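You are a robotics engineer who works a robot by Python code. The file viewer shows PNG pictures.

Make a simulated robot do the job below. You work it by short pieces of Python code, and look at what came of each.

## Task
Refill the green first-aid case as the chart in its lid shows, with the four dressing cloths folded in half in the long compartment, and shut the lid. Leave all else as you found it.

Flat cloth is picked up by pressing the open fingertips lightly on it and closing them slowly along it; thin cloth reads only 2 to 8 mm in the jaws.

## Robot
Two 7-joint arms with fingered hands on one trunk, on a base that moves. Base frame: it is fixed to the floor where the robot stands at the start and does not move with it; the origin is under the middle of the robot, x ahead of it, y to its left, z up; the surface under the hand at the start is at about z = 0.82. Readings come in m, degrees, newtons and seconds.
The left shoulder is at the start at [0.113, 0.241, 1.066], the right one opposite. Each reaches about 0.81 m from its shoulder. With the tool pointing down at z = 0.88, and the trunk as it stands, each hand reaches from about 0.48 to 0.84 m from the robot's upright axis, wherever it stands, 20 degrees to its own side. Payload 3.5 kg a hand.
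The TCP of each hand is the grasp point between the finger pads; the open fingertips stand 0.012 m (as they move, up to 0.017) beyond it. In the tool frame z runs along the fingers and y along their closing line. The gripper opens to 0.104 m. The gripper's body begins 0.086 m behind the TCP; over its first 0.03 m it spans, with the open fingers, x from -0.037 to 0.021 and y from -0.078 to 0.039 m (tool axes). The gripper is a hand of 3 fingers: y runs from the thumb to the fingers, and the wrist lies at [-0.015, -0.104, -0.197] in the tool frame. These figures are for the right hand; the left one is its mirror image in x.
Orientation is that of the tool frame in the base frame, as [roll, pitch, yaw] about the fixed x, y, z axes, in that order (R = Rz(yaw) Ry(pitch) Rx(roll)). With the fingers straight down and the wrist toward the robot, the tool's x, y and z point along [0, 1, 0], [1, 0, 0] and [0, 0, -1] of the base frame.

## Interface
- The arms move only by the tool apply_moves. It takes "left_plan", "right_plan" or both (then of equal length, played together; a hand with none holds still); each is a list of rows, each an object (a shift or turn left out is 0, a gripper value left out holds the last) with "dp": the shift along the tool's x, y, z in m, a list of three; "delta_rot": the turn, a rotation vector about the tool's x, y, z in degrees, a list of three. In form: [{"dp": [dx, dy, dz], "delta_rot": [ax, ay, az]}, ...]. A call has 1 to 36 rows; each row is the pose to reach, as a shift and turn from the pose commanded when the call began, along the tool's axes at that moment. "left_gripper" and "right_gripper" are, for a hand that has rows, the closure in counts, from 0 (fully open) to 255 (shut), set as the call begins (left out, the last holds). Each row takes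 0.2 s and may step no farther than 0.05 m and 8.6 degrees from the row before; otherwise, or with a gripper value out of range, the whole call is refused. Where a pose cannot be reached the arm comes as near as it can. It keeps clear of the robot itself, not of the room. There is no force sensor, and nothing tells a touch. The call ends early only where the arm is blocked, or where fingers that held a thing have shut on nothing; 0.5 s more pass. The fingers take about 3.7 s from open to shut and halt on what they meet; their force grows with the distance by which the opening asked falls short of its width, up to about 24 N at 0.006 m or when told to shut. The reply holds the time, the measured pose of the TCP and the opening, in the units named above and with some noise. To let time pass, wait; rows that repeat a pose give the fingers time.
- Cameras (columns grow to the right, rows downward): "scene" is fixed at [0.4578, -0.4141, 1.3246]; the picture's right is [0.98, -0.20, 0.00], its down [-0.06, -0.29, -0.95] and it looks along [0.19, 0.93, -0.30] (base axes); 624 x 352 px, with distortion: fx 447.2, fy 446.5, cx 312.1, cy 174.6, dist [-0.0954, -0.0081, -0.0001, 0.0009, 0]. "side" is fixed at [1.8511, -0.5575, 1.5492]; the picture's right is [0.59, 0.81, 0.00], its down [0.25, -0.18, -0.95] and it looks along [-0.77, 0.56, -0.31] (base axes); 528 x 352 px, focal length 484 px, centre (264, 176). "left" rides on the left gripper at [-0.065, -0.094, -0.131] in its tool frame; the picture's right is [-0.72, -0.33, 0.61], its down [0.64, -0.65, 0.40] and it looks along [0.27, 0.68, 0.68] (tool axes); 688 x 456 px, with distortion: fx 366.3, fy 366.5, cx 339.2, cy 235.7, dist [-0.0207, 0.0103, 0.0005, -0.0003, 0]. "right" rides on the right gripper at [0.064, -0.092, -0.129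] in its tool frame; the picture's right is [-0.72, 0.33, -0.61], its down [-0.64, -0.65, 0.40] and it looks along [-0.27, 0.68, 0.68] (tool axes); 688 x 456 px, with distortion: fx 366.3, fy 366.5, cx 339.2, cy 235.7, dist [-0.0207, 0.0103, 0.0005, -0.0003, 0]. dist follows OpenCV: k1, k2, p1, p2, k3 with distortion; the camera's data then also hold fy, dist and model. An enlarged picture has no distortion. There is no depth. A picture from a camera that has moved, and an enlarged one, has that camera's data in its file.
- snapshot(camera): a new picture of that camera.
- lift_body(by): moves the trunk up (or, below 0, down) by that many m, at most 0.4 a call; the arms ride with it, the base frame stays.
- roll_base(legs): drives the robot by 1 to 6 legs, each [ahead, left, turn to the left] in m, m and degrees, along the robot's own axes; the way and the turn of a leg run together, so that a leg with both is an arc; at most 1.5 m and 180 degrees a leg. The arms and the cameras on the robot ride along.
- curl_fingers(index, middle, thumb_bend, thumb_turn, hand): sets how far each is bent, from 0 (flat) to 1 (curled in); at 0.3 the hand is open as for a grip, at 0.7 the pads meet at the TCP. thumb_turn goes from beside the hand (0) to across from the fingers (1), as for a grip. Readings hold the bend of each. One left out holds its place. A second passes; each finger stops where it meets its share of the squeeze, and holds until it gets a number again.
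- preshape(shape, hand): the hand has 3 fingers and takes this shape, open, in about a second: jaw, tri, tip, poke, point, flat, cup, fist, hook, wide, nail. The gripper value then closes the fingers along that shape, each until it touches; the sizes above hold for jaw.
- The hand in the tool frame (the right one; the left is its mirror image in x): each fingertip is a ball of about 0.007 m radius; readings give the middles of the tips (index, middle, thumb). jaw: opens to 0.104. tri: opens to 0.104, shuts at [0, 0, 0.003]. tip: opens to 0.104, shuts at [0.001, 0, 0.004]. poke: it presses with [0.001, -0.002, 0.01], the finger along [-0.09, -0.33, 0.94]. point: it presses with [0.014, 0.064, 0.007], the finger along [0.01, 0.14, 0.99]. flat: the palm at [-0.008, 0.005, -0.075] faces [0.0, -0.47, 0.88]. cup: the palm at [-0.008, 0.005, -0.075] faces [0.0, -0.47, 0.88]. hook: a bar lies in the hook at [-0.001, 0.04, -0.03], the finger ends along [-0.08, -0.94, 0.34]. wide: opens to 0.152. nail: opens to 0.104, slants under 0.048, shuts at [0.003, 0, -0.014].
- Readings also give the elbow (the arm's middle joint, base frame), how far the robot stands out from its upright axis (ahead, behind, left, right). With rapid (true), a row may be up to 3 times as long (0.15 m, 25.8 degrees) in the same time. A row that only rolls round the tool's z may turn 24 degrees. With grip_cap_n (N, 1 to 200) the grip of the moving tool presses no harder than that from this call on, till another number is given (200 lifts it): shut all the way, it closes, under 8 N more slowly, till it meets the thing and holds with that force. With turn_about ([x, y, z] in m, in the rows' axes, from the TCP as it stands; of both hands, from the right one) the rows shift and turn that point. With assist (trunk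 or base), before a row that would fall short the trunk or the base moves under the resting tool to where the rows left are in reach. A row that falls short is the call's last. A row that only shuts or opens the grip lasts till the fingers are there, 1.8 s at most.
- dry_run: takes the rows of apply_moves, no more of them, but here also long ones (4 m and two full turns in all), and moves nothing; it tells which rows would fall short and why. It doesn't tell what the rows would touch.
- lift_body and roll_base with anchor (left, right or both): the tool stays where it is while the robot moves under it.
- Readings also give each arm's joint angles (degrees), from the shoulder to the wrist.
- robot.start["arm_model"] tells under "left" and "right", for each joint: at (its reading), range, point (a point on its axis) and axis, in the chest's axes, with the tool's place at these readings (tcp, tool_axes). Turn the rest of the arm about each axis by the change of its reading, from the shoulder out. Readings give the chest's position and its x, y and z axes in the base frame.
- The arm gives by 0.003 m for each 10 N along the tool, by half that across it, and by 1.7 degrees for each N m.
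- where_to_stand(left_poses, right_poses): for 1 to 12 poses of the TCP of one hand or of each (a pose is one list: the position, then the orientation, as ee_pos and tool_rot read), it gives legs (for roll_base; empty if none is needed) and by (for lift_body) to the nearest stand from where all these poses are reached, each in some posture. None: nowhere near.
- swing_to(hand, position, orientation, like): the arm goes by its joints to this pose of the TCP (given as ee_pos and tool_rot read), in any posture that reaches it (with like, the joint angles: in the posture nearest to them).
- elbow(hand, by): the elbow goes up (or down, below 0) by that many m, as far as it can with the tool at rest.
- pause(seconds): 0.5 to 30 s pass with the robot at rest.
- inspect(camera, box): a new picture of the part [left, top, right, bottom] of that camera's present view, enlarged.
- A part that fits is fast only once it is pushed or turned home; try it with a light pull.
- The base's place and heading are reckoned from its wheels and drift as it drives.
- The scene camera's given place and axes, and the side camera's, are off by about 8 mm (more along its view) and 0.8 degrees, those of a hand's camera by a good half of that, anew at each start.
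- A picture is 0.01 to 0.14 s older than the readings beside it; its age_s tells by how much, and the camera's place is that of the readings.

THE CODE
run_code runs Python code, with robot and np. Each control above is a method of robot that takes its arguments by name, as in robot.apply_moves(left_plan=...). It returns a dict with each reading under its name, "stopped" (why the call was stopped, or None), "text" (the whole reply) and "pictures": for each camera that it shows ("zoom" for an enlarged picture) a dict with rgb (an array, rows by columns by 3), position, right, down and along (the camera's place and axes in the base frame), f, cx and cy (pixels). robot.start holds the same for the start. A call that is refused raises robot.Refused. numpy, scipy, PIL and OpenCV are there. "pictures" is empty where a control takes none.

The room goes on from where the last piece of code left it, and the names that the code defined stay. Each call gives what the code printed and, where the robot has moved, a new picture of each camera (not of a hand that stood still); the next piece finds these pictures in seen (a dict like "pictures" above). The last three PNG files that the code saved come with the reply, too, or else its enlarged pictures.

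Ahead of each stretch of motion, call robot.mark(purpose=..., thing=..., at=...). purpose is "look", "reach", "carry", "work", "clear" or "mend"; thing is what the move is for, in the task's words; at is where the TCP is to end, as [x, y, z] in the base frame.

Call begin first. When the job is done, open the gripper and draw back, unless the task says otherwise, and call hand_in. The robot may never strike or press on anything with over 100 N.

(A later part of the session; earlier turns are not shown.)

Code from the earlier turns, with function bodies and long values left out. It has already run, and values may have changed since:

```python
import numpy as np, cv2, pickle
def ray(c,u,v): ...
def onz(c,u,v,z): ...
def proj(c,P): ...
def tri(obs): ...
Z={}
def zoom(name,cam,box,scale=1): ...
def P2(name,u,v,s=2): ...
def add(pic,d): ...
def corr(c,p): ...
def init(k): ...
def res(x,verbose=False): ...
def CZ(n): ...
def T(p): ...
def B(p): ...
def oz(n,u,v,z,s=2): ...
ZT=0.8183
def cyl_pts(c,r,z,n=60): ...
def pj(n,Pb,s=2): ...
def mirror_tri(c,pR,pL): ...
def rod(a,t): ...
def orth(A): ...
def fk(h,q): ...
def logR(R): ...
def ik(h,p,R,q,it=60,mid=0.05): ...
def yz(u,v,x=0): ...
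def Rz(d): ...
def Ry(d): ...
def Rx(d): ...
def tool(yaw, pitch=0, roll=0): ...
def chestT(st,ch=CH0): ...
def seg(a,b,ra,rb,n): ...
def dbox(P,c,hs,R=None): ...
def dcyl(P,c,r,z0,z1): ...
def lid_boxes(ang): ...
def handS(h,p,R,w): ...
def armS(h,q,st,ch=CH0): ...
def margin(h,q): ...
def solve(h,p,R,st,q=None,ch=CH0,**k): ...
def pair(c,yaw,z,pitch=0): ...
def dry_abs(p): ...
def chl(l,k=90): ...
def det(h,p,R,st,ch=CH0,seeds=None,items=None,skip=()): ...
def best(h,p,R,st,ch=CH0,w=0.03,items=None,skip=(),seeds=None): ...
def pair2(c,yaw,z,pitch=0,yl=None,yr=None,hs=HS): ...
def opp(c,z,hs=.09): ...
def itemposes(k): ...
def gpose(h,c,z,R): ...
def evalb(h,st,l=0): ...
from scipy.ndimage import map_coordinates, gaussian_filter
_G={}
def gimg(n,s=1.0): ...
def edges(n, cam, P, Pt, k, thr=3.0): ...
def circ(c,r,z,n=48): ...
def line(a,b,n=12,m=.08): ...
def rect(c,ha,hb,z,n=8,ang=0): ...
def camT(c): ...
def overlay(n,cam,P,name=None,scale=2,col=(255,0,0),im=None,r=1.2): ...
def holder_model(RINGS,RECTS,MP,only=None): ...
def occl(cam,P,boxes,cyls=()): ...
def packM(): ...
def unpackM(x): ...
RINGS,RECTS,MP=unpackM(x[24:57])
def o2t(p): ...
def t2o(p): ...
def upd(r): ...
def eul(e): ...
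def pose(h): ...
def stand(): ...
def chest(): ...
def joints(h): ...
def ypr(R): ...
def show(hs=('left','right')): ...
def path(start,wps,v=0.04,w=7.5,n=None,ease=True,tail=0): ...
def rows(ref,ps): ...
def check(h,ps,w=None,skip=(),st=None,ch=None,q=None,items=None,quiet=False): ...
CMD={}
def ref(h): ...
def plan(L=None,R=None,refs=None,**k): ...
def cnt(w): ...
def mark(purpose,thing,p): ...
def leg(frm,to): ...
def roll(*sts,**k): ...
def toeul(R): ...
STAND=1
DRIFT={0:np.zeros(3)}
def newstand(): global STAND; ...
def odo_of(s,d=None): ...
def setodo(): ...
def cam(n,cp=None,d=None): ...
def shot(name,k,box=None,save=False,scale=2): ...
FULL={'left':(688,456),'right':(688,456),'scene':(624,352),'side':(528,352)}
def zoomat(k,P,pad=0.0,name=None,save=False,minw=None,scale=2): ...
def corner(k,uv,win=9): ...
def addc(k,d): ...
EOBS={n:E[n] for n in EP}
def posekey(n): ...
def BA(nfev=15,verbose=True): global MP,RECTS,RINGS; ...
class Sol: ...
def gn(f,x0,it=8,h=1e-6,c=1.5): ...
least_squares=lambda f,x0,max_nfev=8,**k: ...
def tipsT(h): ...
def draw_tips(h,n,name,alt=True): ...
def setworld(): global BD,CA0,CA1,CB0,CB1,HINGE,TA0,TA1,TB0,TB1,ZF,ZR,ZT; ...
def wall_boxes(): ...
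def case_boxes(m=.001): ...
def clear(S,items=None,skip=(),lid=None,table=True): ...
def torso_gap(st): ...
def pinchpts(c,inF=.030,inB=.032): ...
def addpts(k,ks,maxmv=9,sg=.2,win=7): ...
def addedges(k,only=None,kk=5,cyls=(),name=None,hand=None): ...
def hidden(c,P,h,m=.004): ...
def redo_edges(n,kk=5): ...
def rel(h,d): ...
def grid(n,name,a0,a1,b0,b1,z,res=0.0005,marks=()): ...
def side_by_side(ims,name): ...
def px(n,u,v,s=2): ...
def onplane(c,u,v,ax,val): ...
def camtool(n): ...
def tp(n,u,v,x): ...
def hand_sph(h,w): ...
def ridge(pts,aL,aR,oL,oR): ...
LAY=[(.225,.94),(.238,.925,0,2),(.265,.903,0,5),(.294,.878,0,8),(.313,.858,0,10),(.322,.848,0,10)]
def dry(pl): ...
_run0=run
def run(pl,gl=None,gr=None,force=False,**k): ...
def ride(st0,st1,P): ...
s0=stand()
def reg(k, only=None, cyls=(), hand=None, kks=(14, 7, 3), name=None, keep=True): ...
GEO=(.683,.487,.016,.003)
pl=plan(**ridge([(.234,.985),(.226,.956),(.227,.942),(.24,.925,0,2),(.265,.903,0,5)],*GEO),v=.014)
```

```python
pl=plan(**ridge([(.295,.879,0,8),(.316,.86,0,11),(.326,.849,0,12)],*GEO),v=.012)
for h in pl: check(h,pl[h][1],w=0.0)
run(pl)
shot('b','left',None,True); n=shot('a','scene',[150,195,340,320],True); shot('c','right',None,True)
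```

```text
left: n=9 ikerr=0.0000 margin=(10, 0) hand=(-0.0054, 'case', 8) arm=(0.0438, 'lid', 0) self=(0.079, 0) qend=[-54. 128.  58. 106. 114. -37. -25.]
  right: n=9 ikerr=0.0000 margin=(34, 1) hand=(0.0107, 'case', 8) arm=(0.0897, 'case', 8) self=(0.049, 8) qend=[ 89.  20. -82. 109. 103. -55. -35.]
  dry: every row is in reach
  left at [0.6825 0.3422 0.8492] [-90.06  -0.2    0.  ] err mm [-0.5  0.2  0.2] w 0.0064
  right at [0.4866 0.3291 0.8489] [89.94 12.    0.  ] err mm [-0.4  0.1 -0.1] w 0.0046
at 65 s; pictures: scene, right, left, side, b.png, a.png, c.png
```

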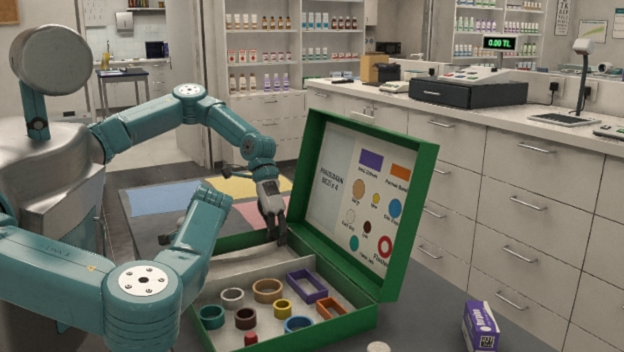

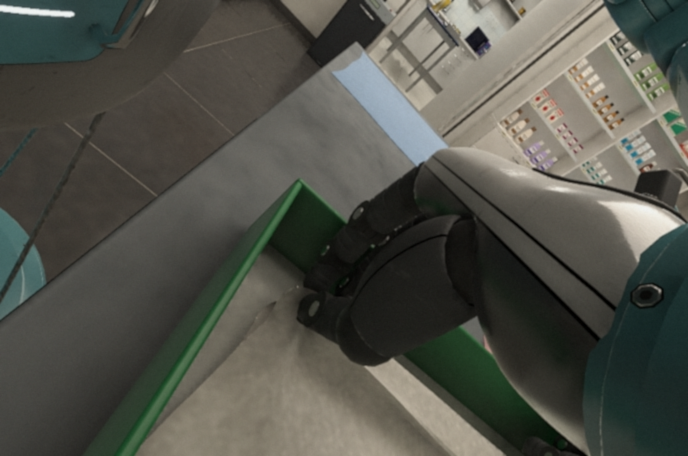

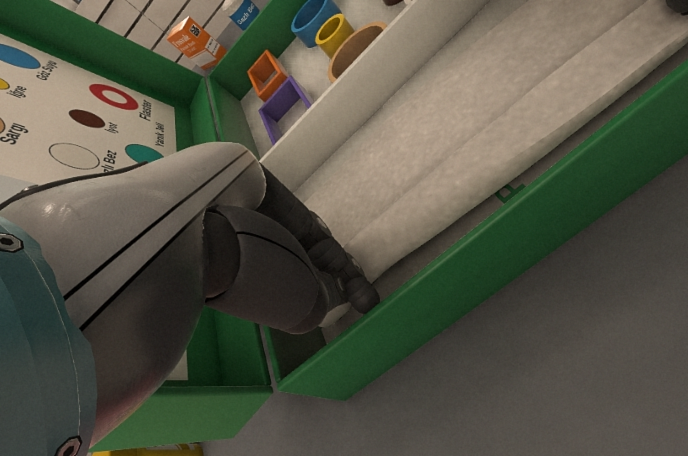

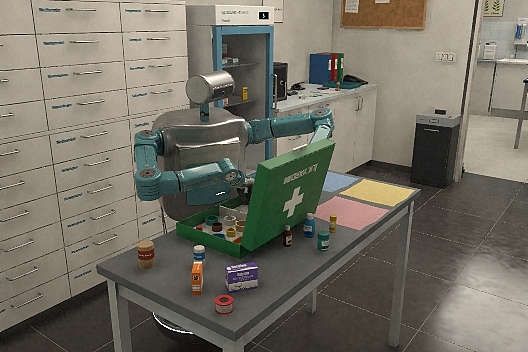

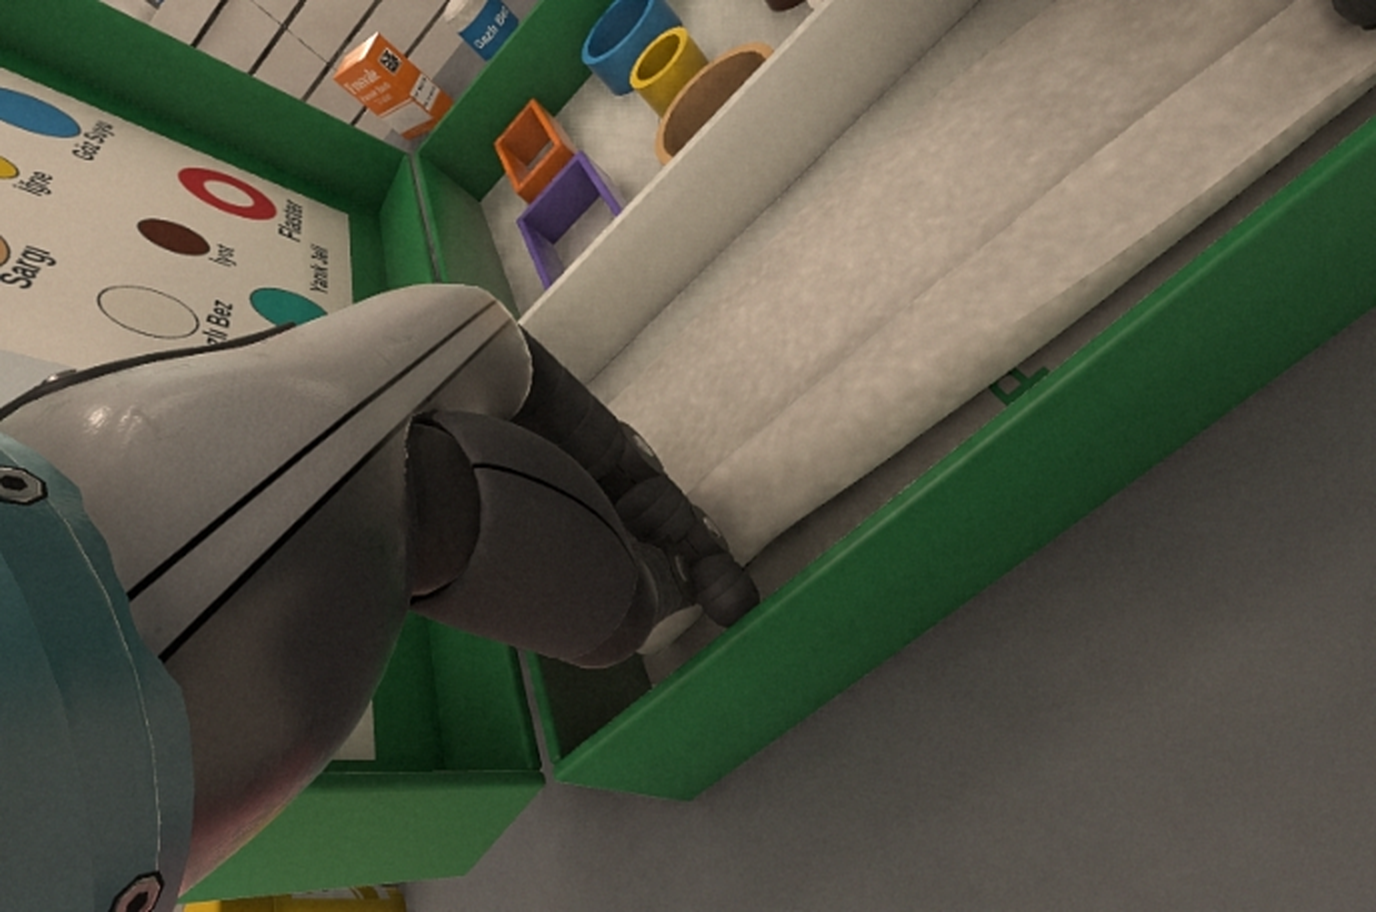

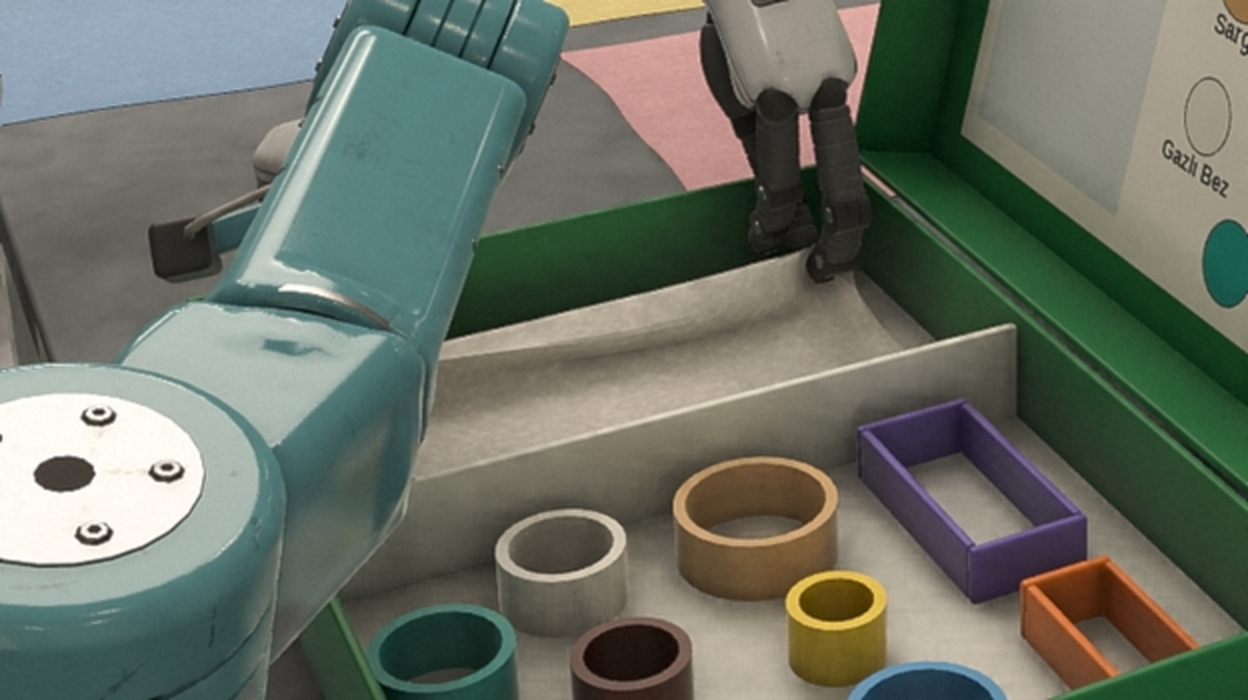

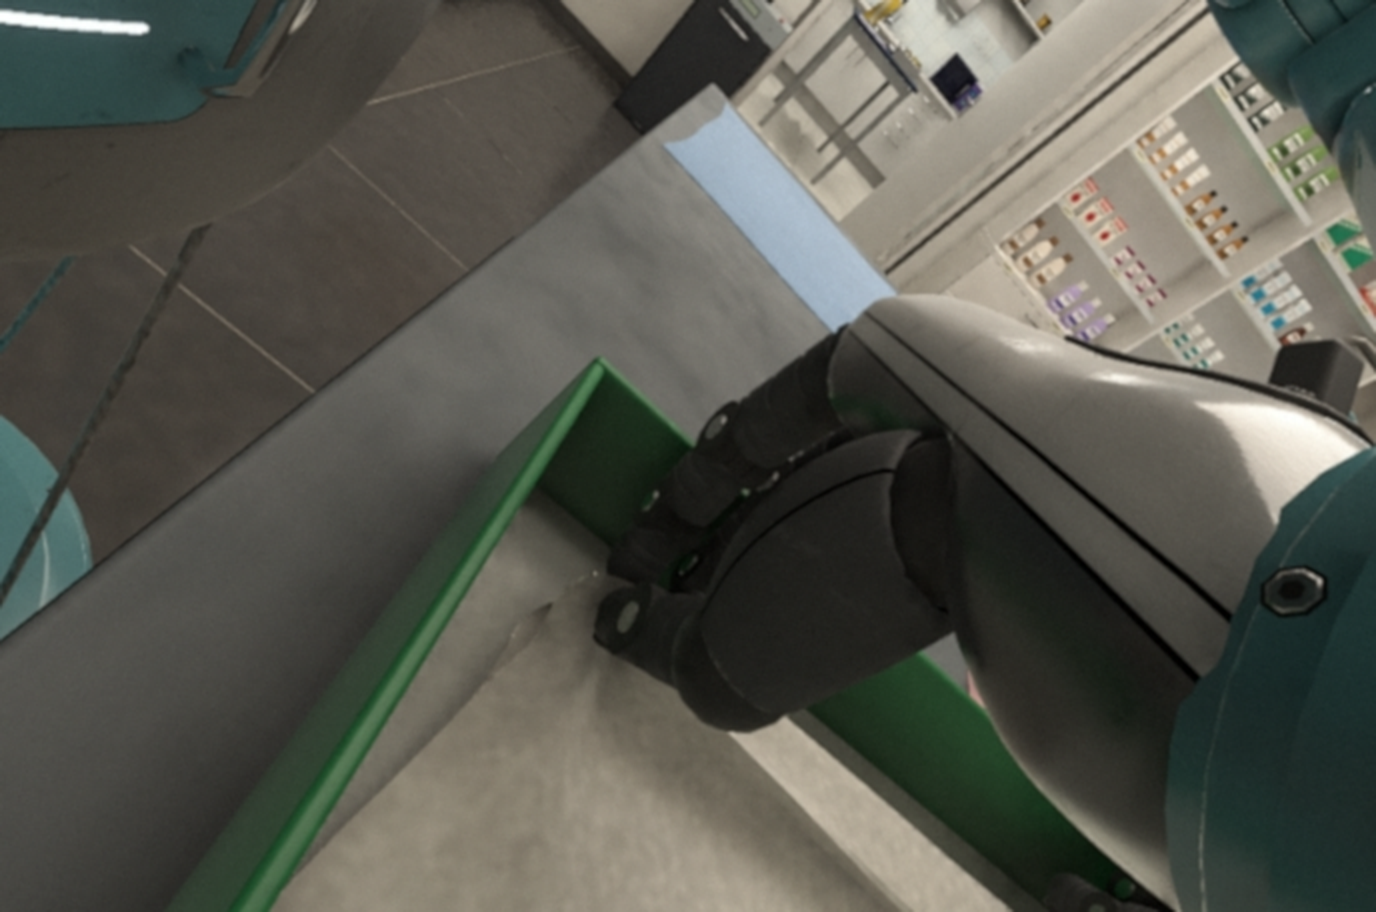

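```python
mark('clear','white dressing cloth',[.585,.33,.93])
pl=plan(L=[rel('left',[0,-.014,.003])],R=[rel('right',[0,-.002,.001])],refs=CMD,n=6)
run(pl,cnt(.022),cnt(.02)); show()
pl=plan(L=[rel('left',[0,-.002,.035]),rel('left',[-.005,.005,.08])],R=[rel('right',[0,0,.035]),rel('right',[0,.005,.08])],refs=CMD,v=.025)
run(pl)
shot('b','left',None,True); n=shot('a','scene',[150,195,340,320],True); shot('c','right',None,True)
def comp(name,ns,z=.824):
    side_by_side([grid(x,None,.43,.735,.19,.375,z,res=.0004) for x in ns],name)
comp('d.png',['b','a','c'])
```

```text
dry: every row is in reach
  left at [0.6832 0.3271 0.8528] [-90.06  -0.3   -0.1 ] err mm [ 0.2 -0.9  0.8] w 0.0228
  right at [0.4863 0.3263 0.8499] [89.94 12.1   0.  ] err mm [-0.7 -0.7 -0.1] w 0.0193
t 66.1 stand [  0.1206   0.4071 -25.262 ] chest [0.0938 0.0009 1.072 ]
  left [0.6832 0.3271 0.8528] [-90.06  -0.3   -0.1 ] w 0.0228 q [-53.1, 131.4, 57.4, 104.3, 115.8, -36.7, -24.5] tips [[-0.0062, 0.018, 0.0043], [0.0113, 0.0179, 0.0027], [-0.0013, -0.0206, 0.0039]]
  right [0.4863 0.3263 0.8499] [89.94 12.1   0.  ] w 0.0193 q [91.0, 20.3, -83.4, 108.8, 104.1, -53.2, -35.4] tips [[0.0057, 0.0161, 0.004], [-0.0115, 0.0162, 0.0037], [0.0007, -0.0172, 0.0018]]
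  dry: every row is in reach
  left at [0.6782 0.3333 0.9323] [-90.06  -0.2    0.  ] err mm [0.2 0.3 0.3] w 0.0219
  right at [0.4863 0.332  0.9299] [89.94 12.    0.  ] err mm [-0.7 -0.  -0.1] w 0.02
at 67 s; pictures: scene, right, left, side, a.png, c.png, d.png
```

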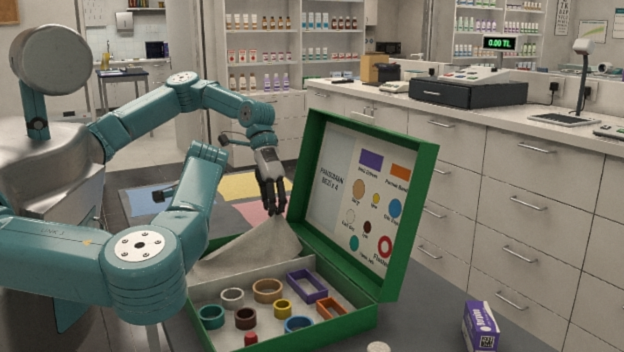

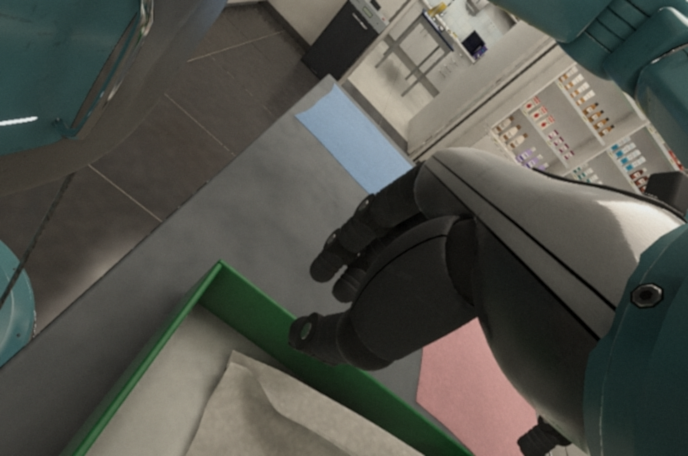

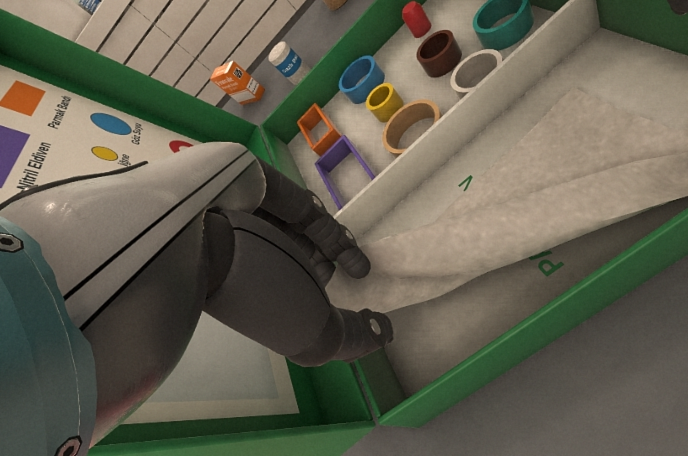

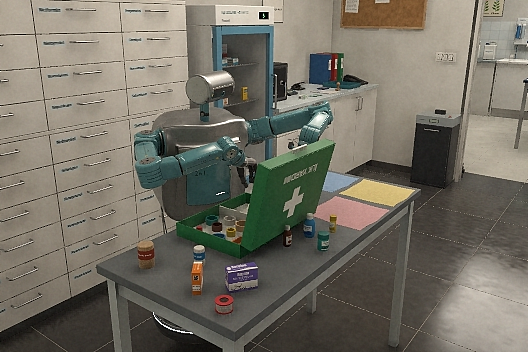

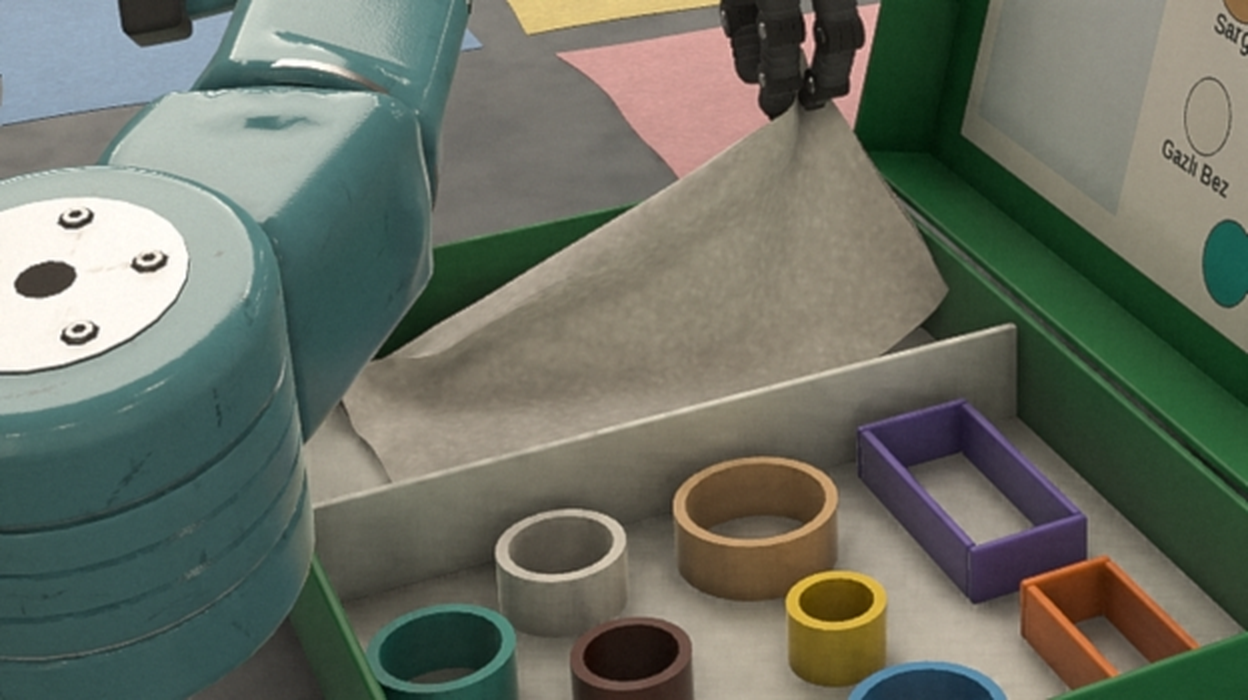

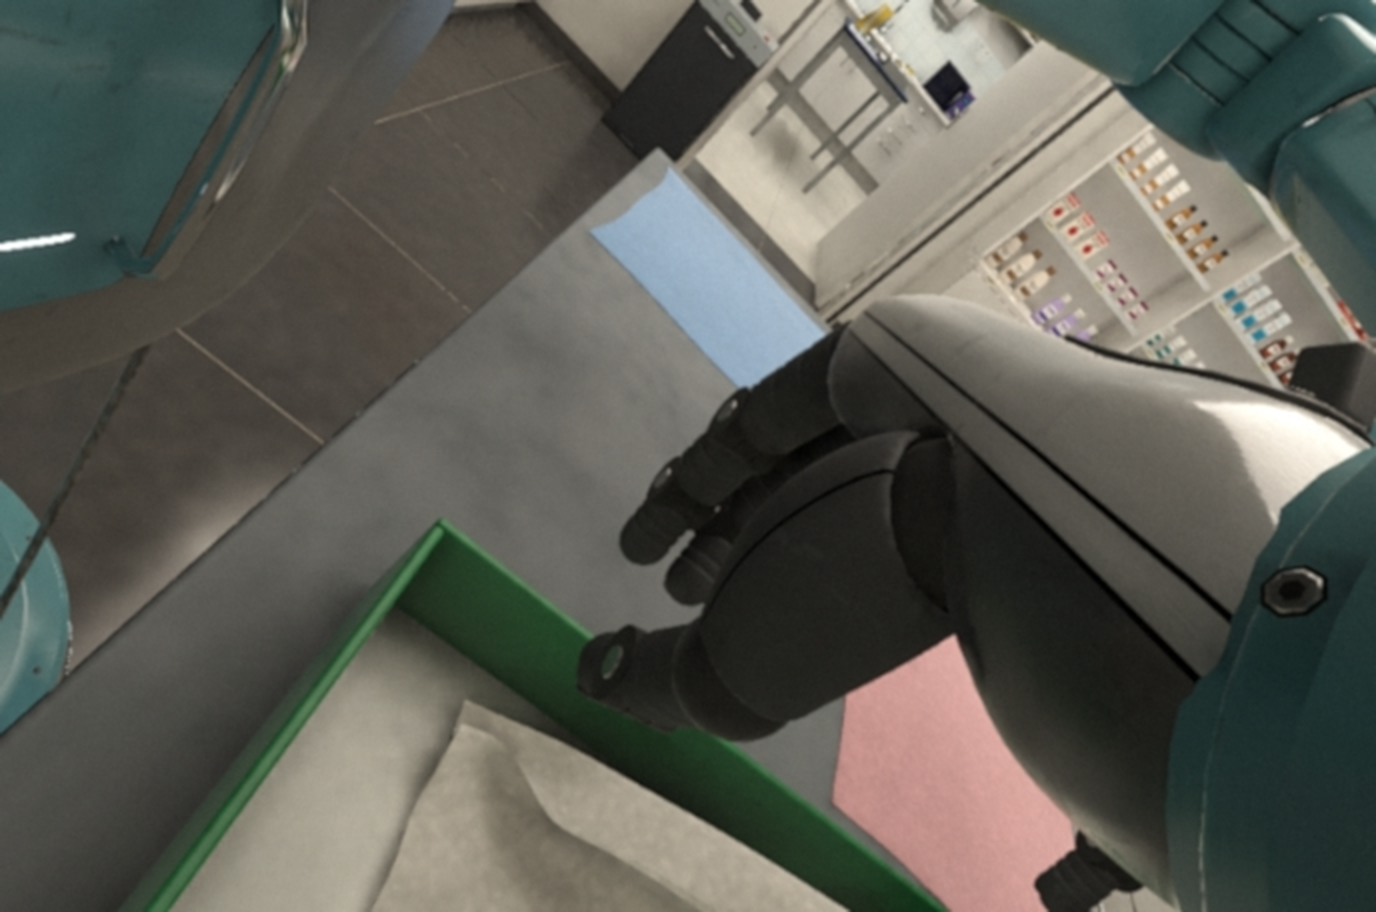

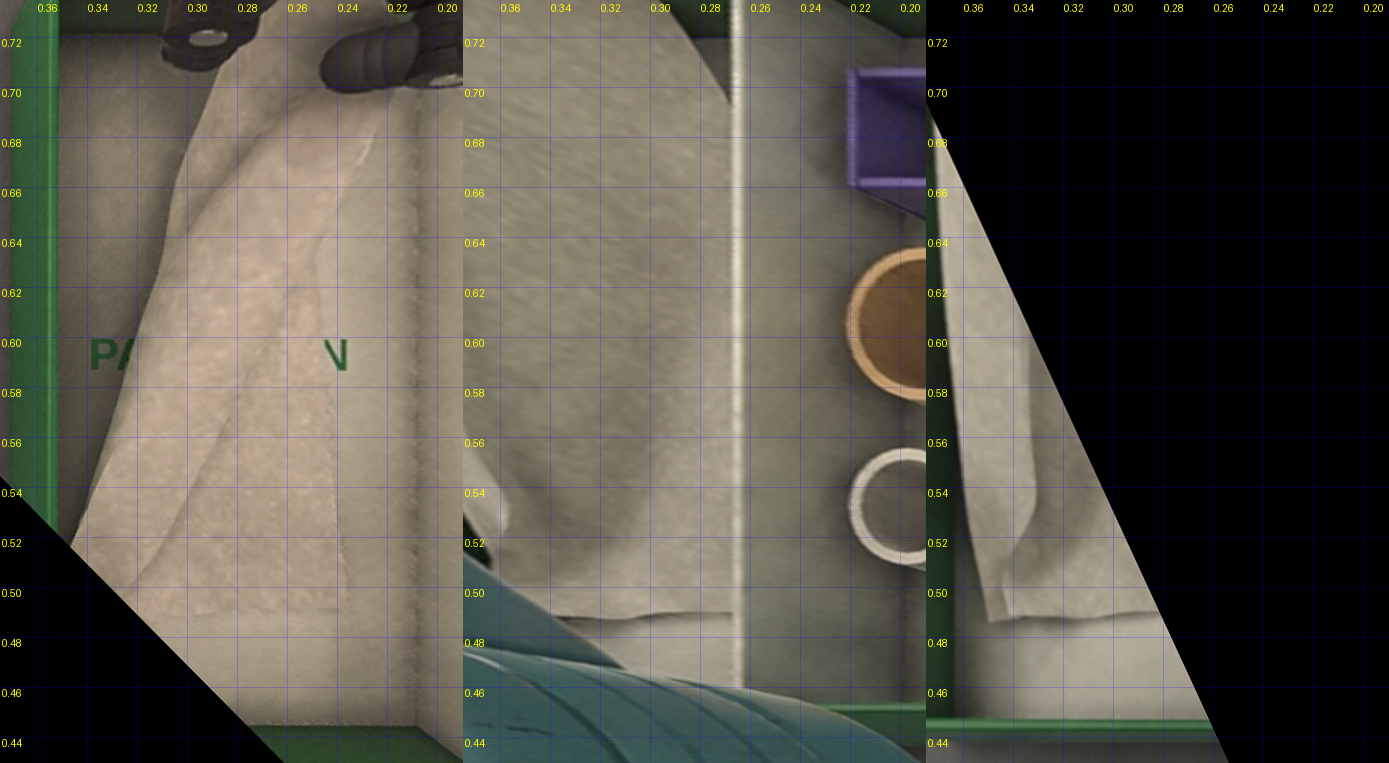

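```python
zoomat('scene',tipsT('left'),22,'a',True,minw=100); shot('b','left',[270,200,430,360],True); zoomat('right',tipsT('left'),30,'c',True); show(['left'])
```

```text
t 67.4 stand [  0.1206   0.4071 -25.262 ] chest [0.0935 0.0013 1.0723]
  left [0.6782 0.3333 0.9323] [-90.06  -0.2    0.  ] w 0.0219 q [-44.2, 129.6, 61.0, 104.9, 121.4, -46.5, -23.2] tips [[-0.0062, 0.018, 0.0043], [0.0113, 0.0179, 0.0027], [-0.0005, -0.0189, 0.0039]]
at 67 s; pictures: a.png, b.png, c.png
```

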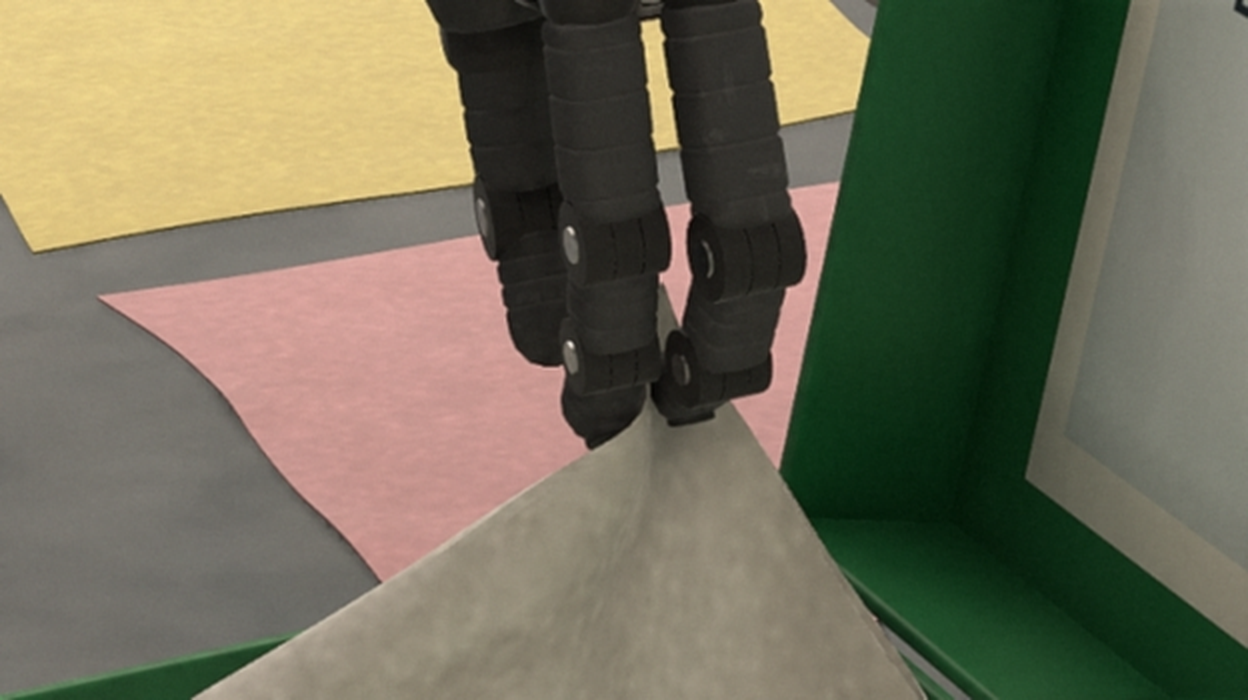

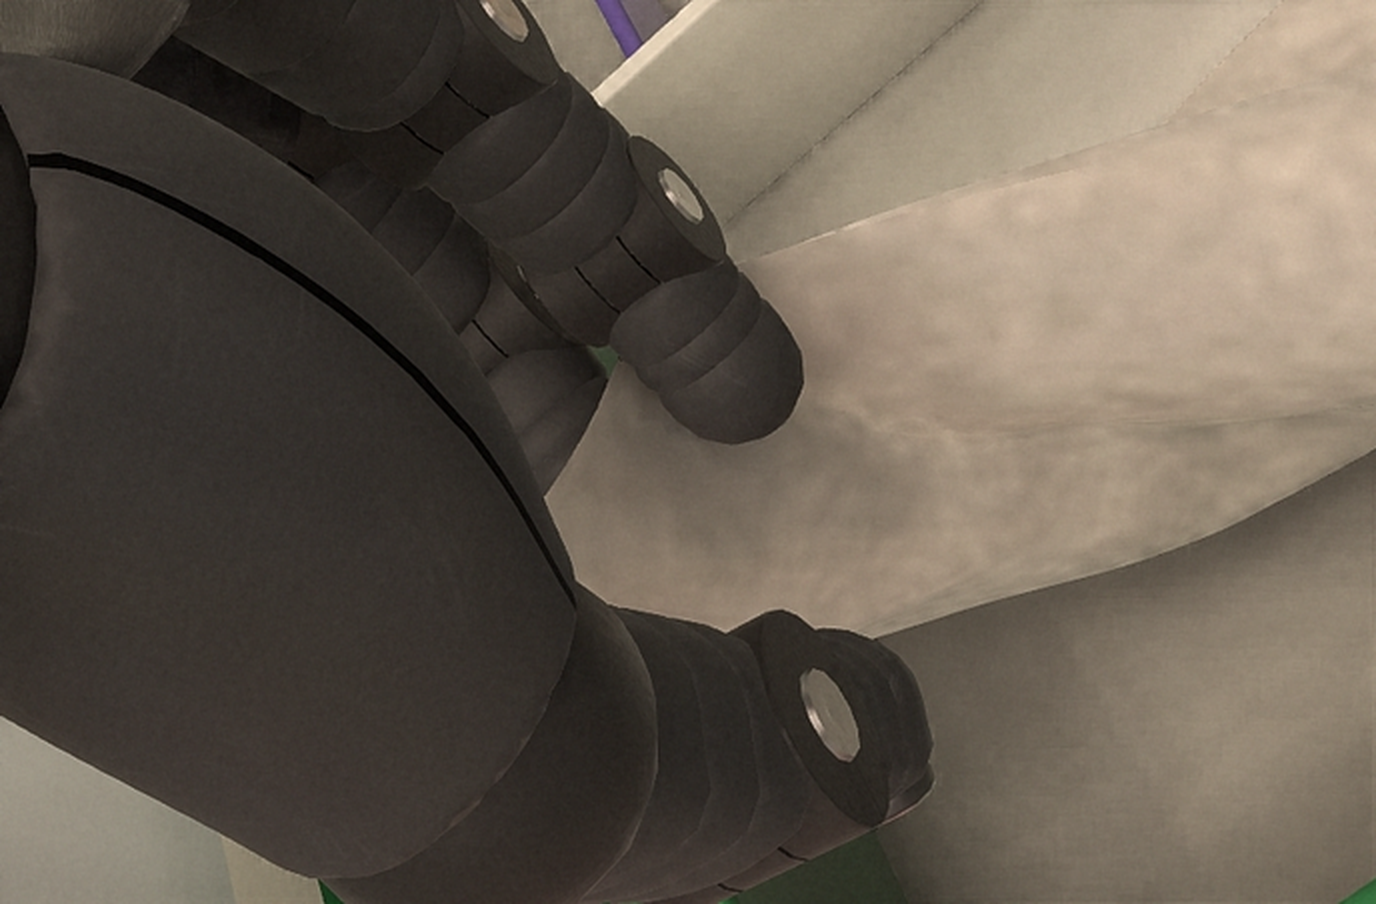

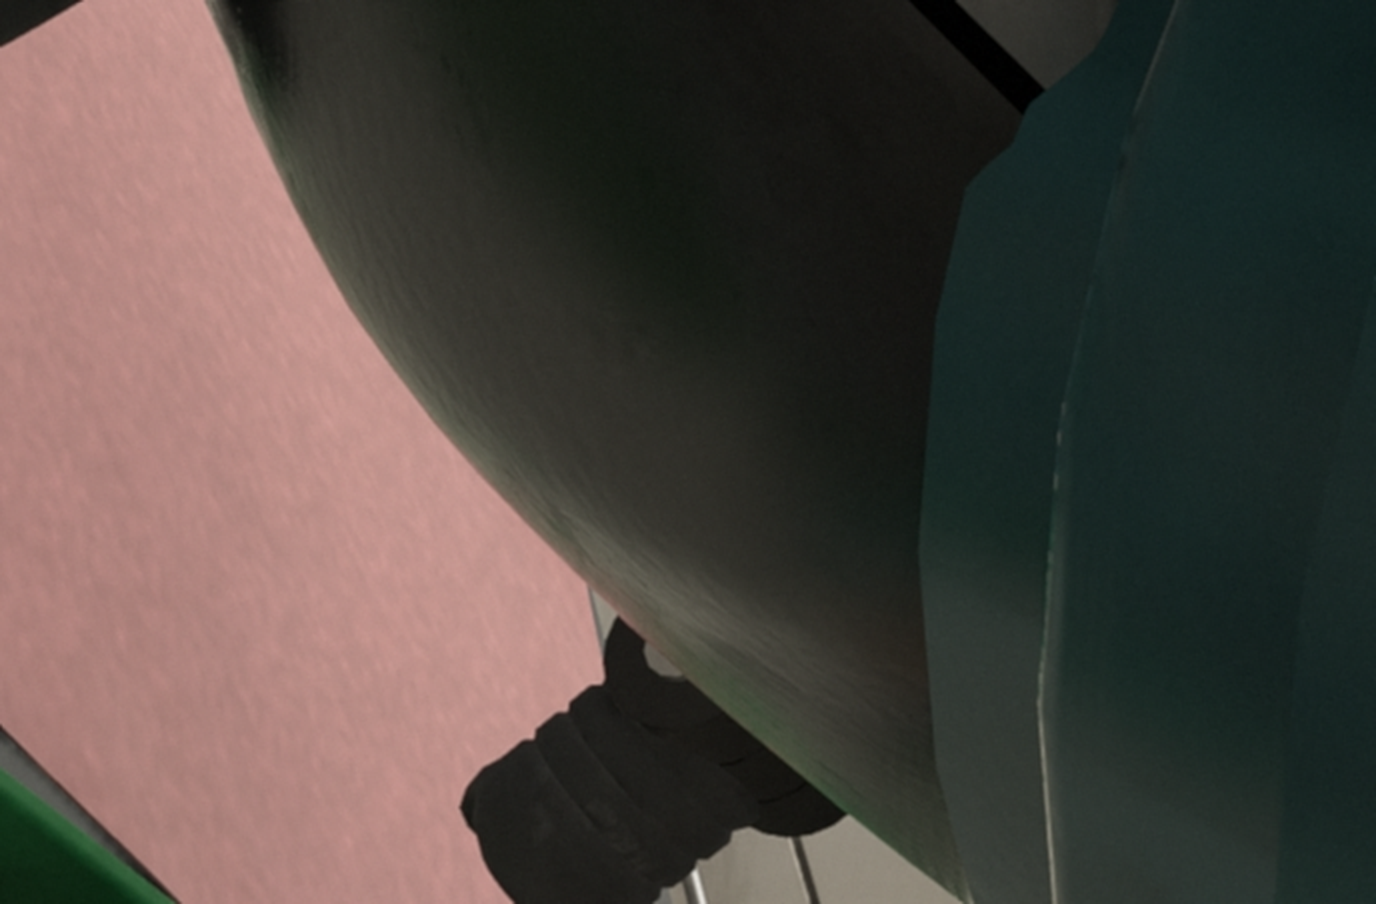

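```python
# floor height from the rings' feet
zs=[]
for n in('z3','e_l1','e_l2','z2'):
    c=cam(n)
    for k,(a,b,r) in RINGS.items():
        best_=[]
        for z in np.arange(.817,.827,.00025):
            P,Pt=circ((a,b),r+MP['wall'],z,60); f=((P[:,:2]-[a,b])@(c['position'][:2]-[a,b]))>0.5*(r+.004)*np.linalg.norm(c['position'][:2]-[a,b]); uv=proj(c,P[f])
            if uv.min()<3 or uv[:,0].max()>Z[n]['rgb'].shape[1]-4 or uv[:,1].max()>Z[n]['rgb'].shape[0]-4: break
            im=gimg(n); G=_G.setdefault(('G',n),np.sqrt(sum(np.gradient(im[...,i],axis=a_)**2 for i in range(3) for a_ in(0,1))))
            best_.append((map_coordinates(G,[uv[:,1],uv[:,0]],order=1).mean(),z))
        if len(best_)>30: zs.append(round(max(best_)[1],4))
print(zs,np.median(zs),MP['zr'],ZT)
mark('mend','white dressing cloth',[.505,.322,.838])
pl=plan(R=[(np.array([.503,.322,.87]),tool(90,3)),(np.array([.505,.322,.8375]),tool(90,3))],v=.018)
check('right',pl['right'][1],w=.008,skip=('table',))
run(pl,gr=cnt(.008)); show(['right'])
shot('b','left',None,True); shot('c','right',None,True)
```

```text
[np.float64(0.8205), np.float64(0.821), np.float64(0.8207), np.float64(0.8207), np.float64(0.8207), np.float64(0.8207), np.float64(0.821), np.float64(0.821), np.float64(0.821), np.float64(0.821), np.float64(0.821), np.float64(0.821)] 0.821 0.8427915716594768 0.8171682645373229
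  right: n=7 ikerr=0.0000 margin=(36, 0) hand=(0.0076, 'case', 6) arm=(0.1032, 'case', 6) self=(0.041, 2) qend=[ 94.  15. -85. 103. 100. -59. -32.]
  dry: every row is in reach
  right at [0.5059 0.3204 0.8404] [90.04  3.6  -0.5 ] err mm [ 0.9 -1.6  2.9] w 0.0087
t 69.3 stand [  0.1206   0.4071 -25.262 ] chest [0.0935 0.0007 1.0722]
  right [0.5059 0.3204 0.8404] [90.04  3.6  -0.5 ] w 0.0087 q [95.8, 15.4, -86.7, 103.5, 101.9, -57.2, -33.1] tips [[0.0056, 0.0101, 0.0041], [-0.0113, 0.0098, 0.0038], [-0.0007, -0.0117, 0.0034]]
at 69 s; pictures: scene, right, side, b.png, c.png
```

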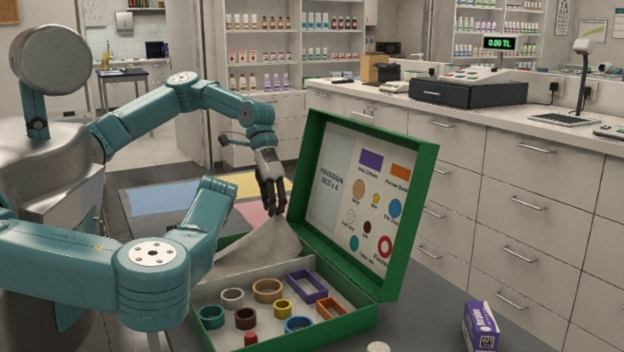

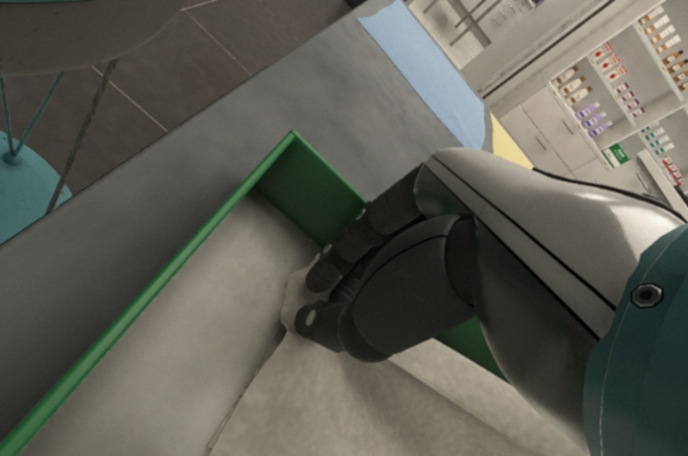

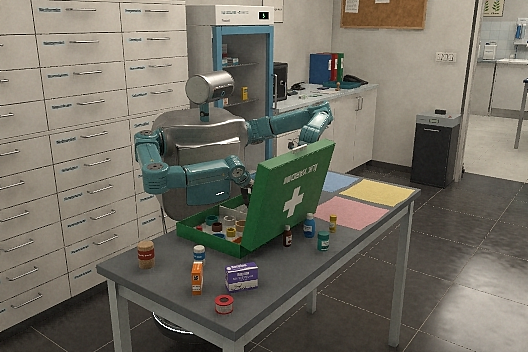

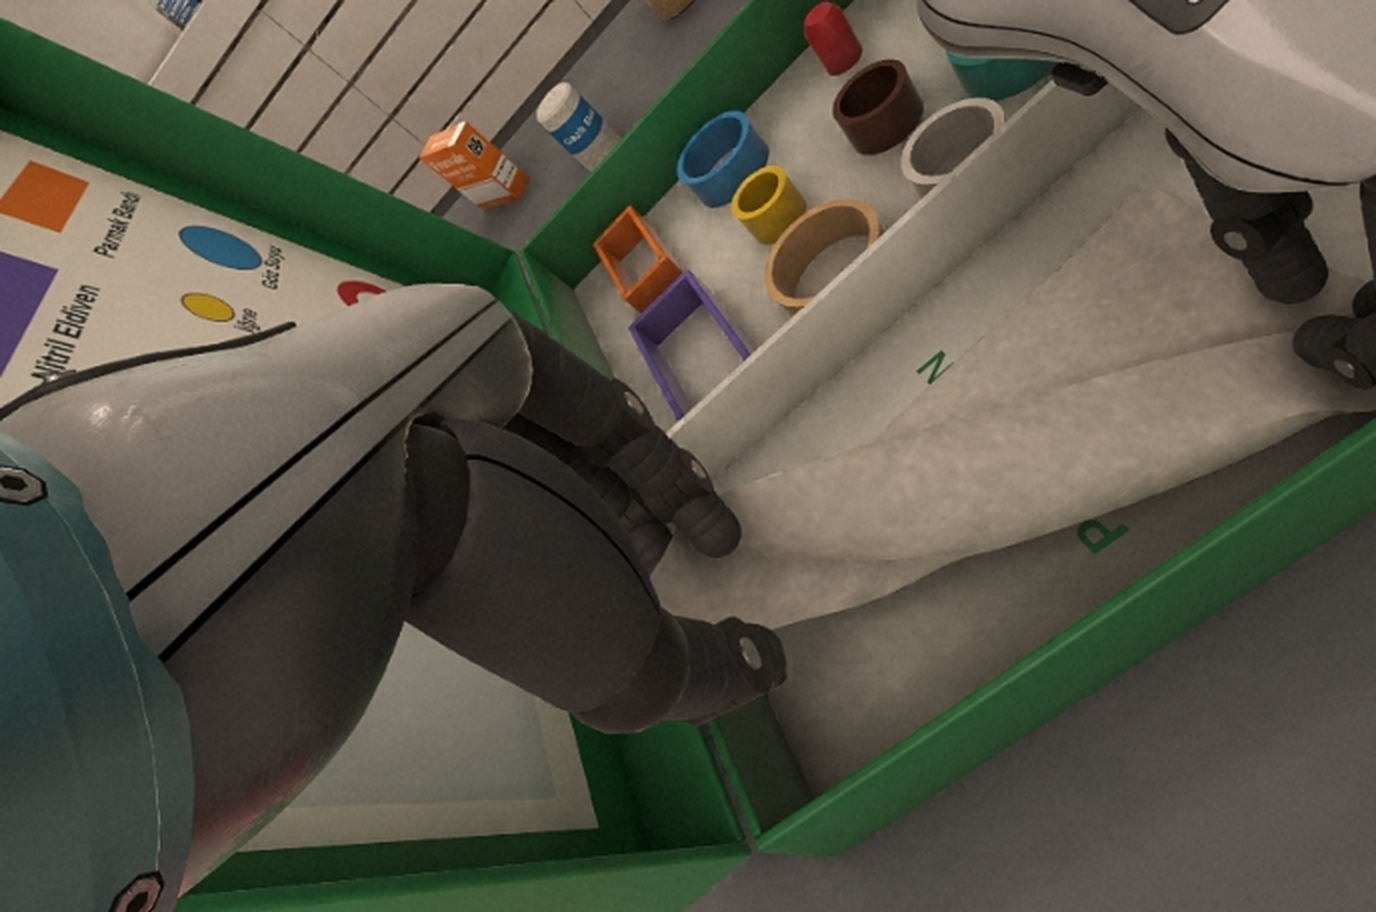

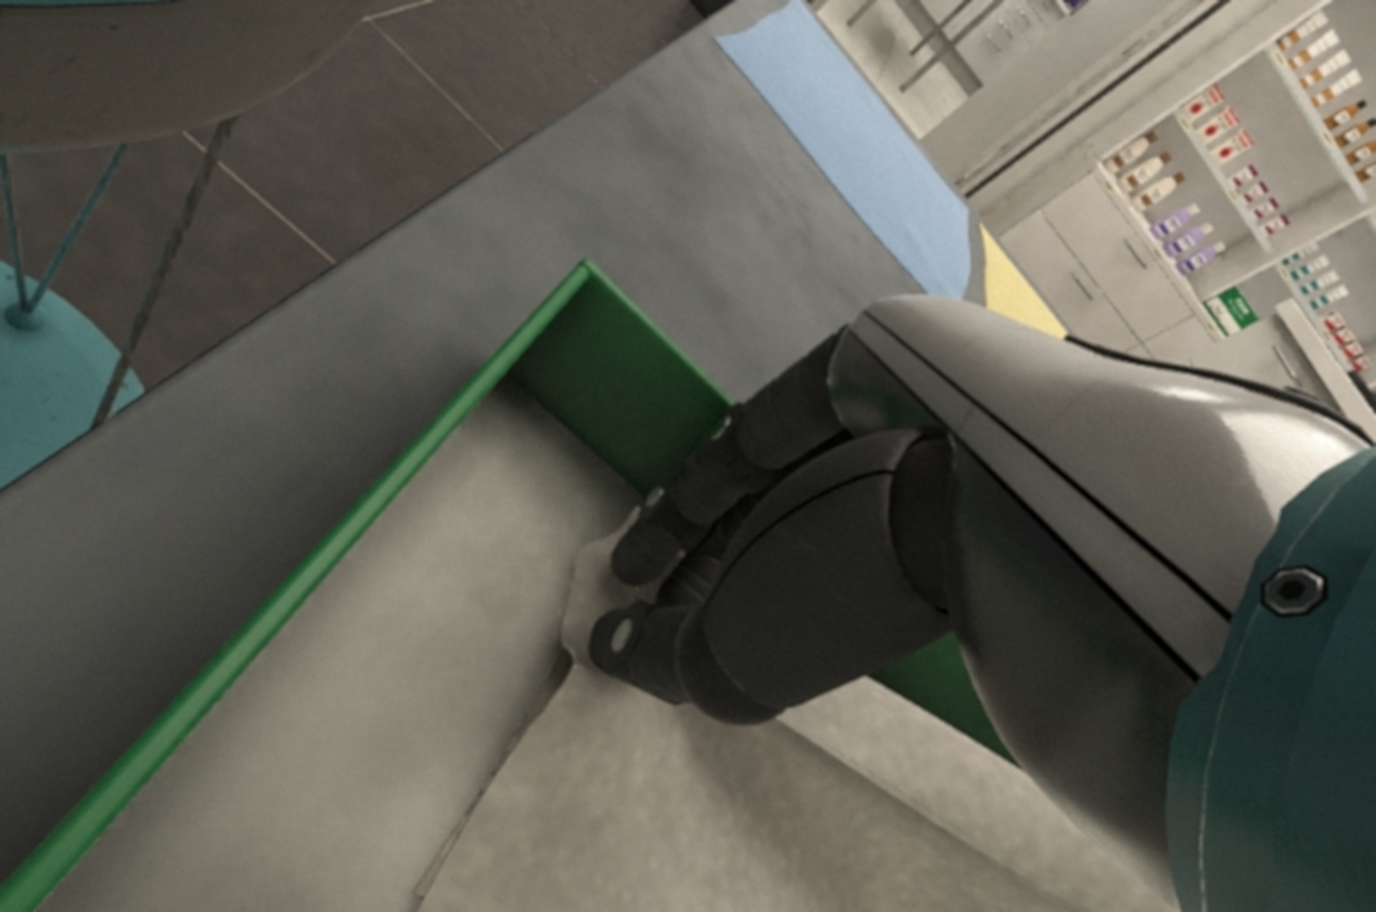

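```python
ZF=0.821
pl=plan(L=[(np.array([.649,.297,.927]),tool(-90))],R=[rel('right',[-.004,-.001,.0016]),rel('right',[-.033,-.009,.0016])],refs=CMD,n=8)
run(pl,gl=cnt(.008)); show()
shot('b','left',None,True); n=shot('a','scene',[150,195,340,320],True); shot('c','right',None,True); comp('d.png',['b','a','c'])
```

```text
dry: every row is in reach
  left at [0.6489 0.2973 0.9278] [-90.06  -0.2    0.  ] err mm [-0.1  0.3  0.8] w 0.0101
  right at [0.4726 0.3131 0.839 ] [90.04  2.9  -0.3 ] err mm [ 0.6  0.1 -0.1] w 0.009
t 71.2 stand [  0.1206   0.4071 -25.262 ] chest [0.0935 0.0014 1.0722]
  left [0.6489 0.2973 0.9278] [-90.06  -0.2    0.  ] w 0.0101 q [-43.0, 135.5, 59.6, 108.2, 118.1, -41.0, -14.1] tips [[-0.0051, 0.0107, 0.0035], [0.0111, 0.012, 0.0038], [-0.0003, -0.0117, 0.0029]]
  right [0.4726 0.3131 0.839 ] [90.04  2.9  -0.3 ] w 0.009 q [96.0, 19.4, -87.6, 112.2, 98.9, -56.1, -27.7] tips [[0.0056, 0.0101, 0.0041], [-0.0113, 0.0119, 0.0047], [-0.0007, -0.0117, 0.0034]]
at 71 s; pictures: scene, right, left, side, a.png, c.png, d.png
```

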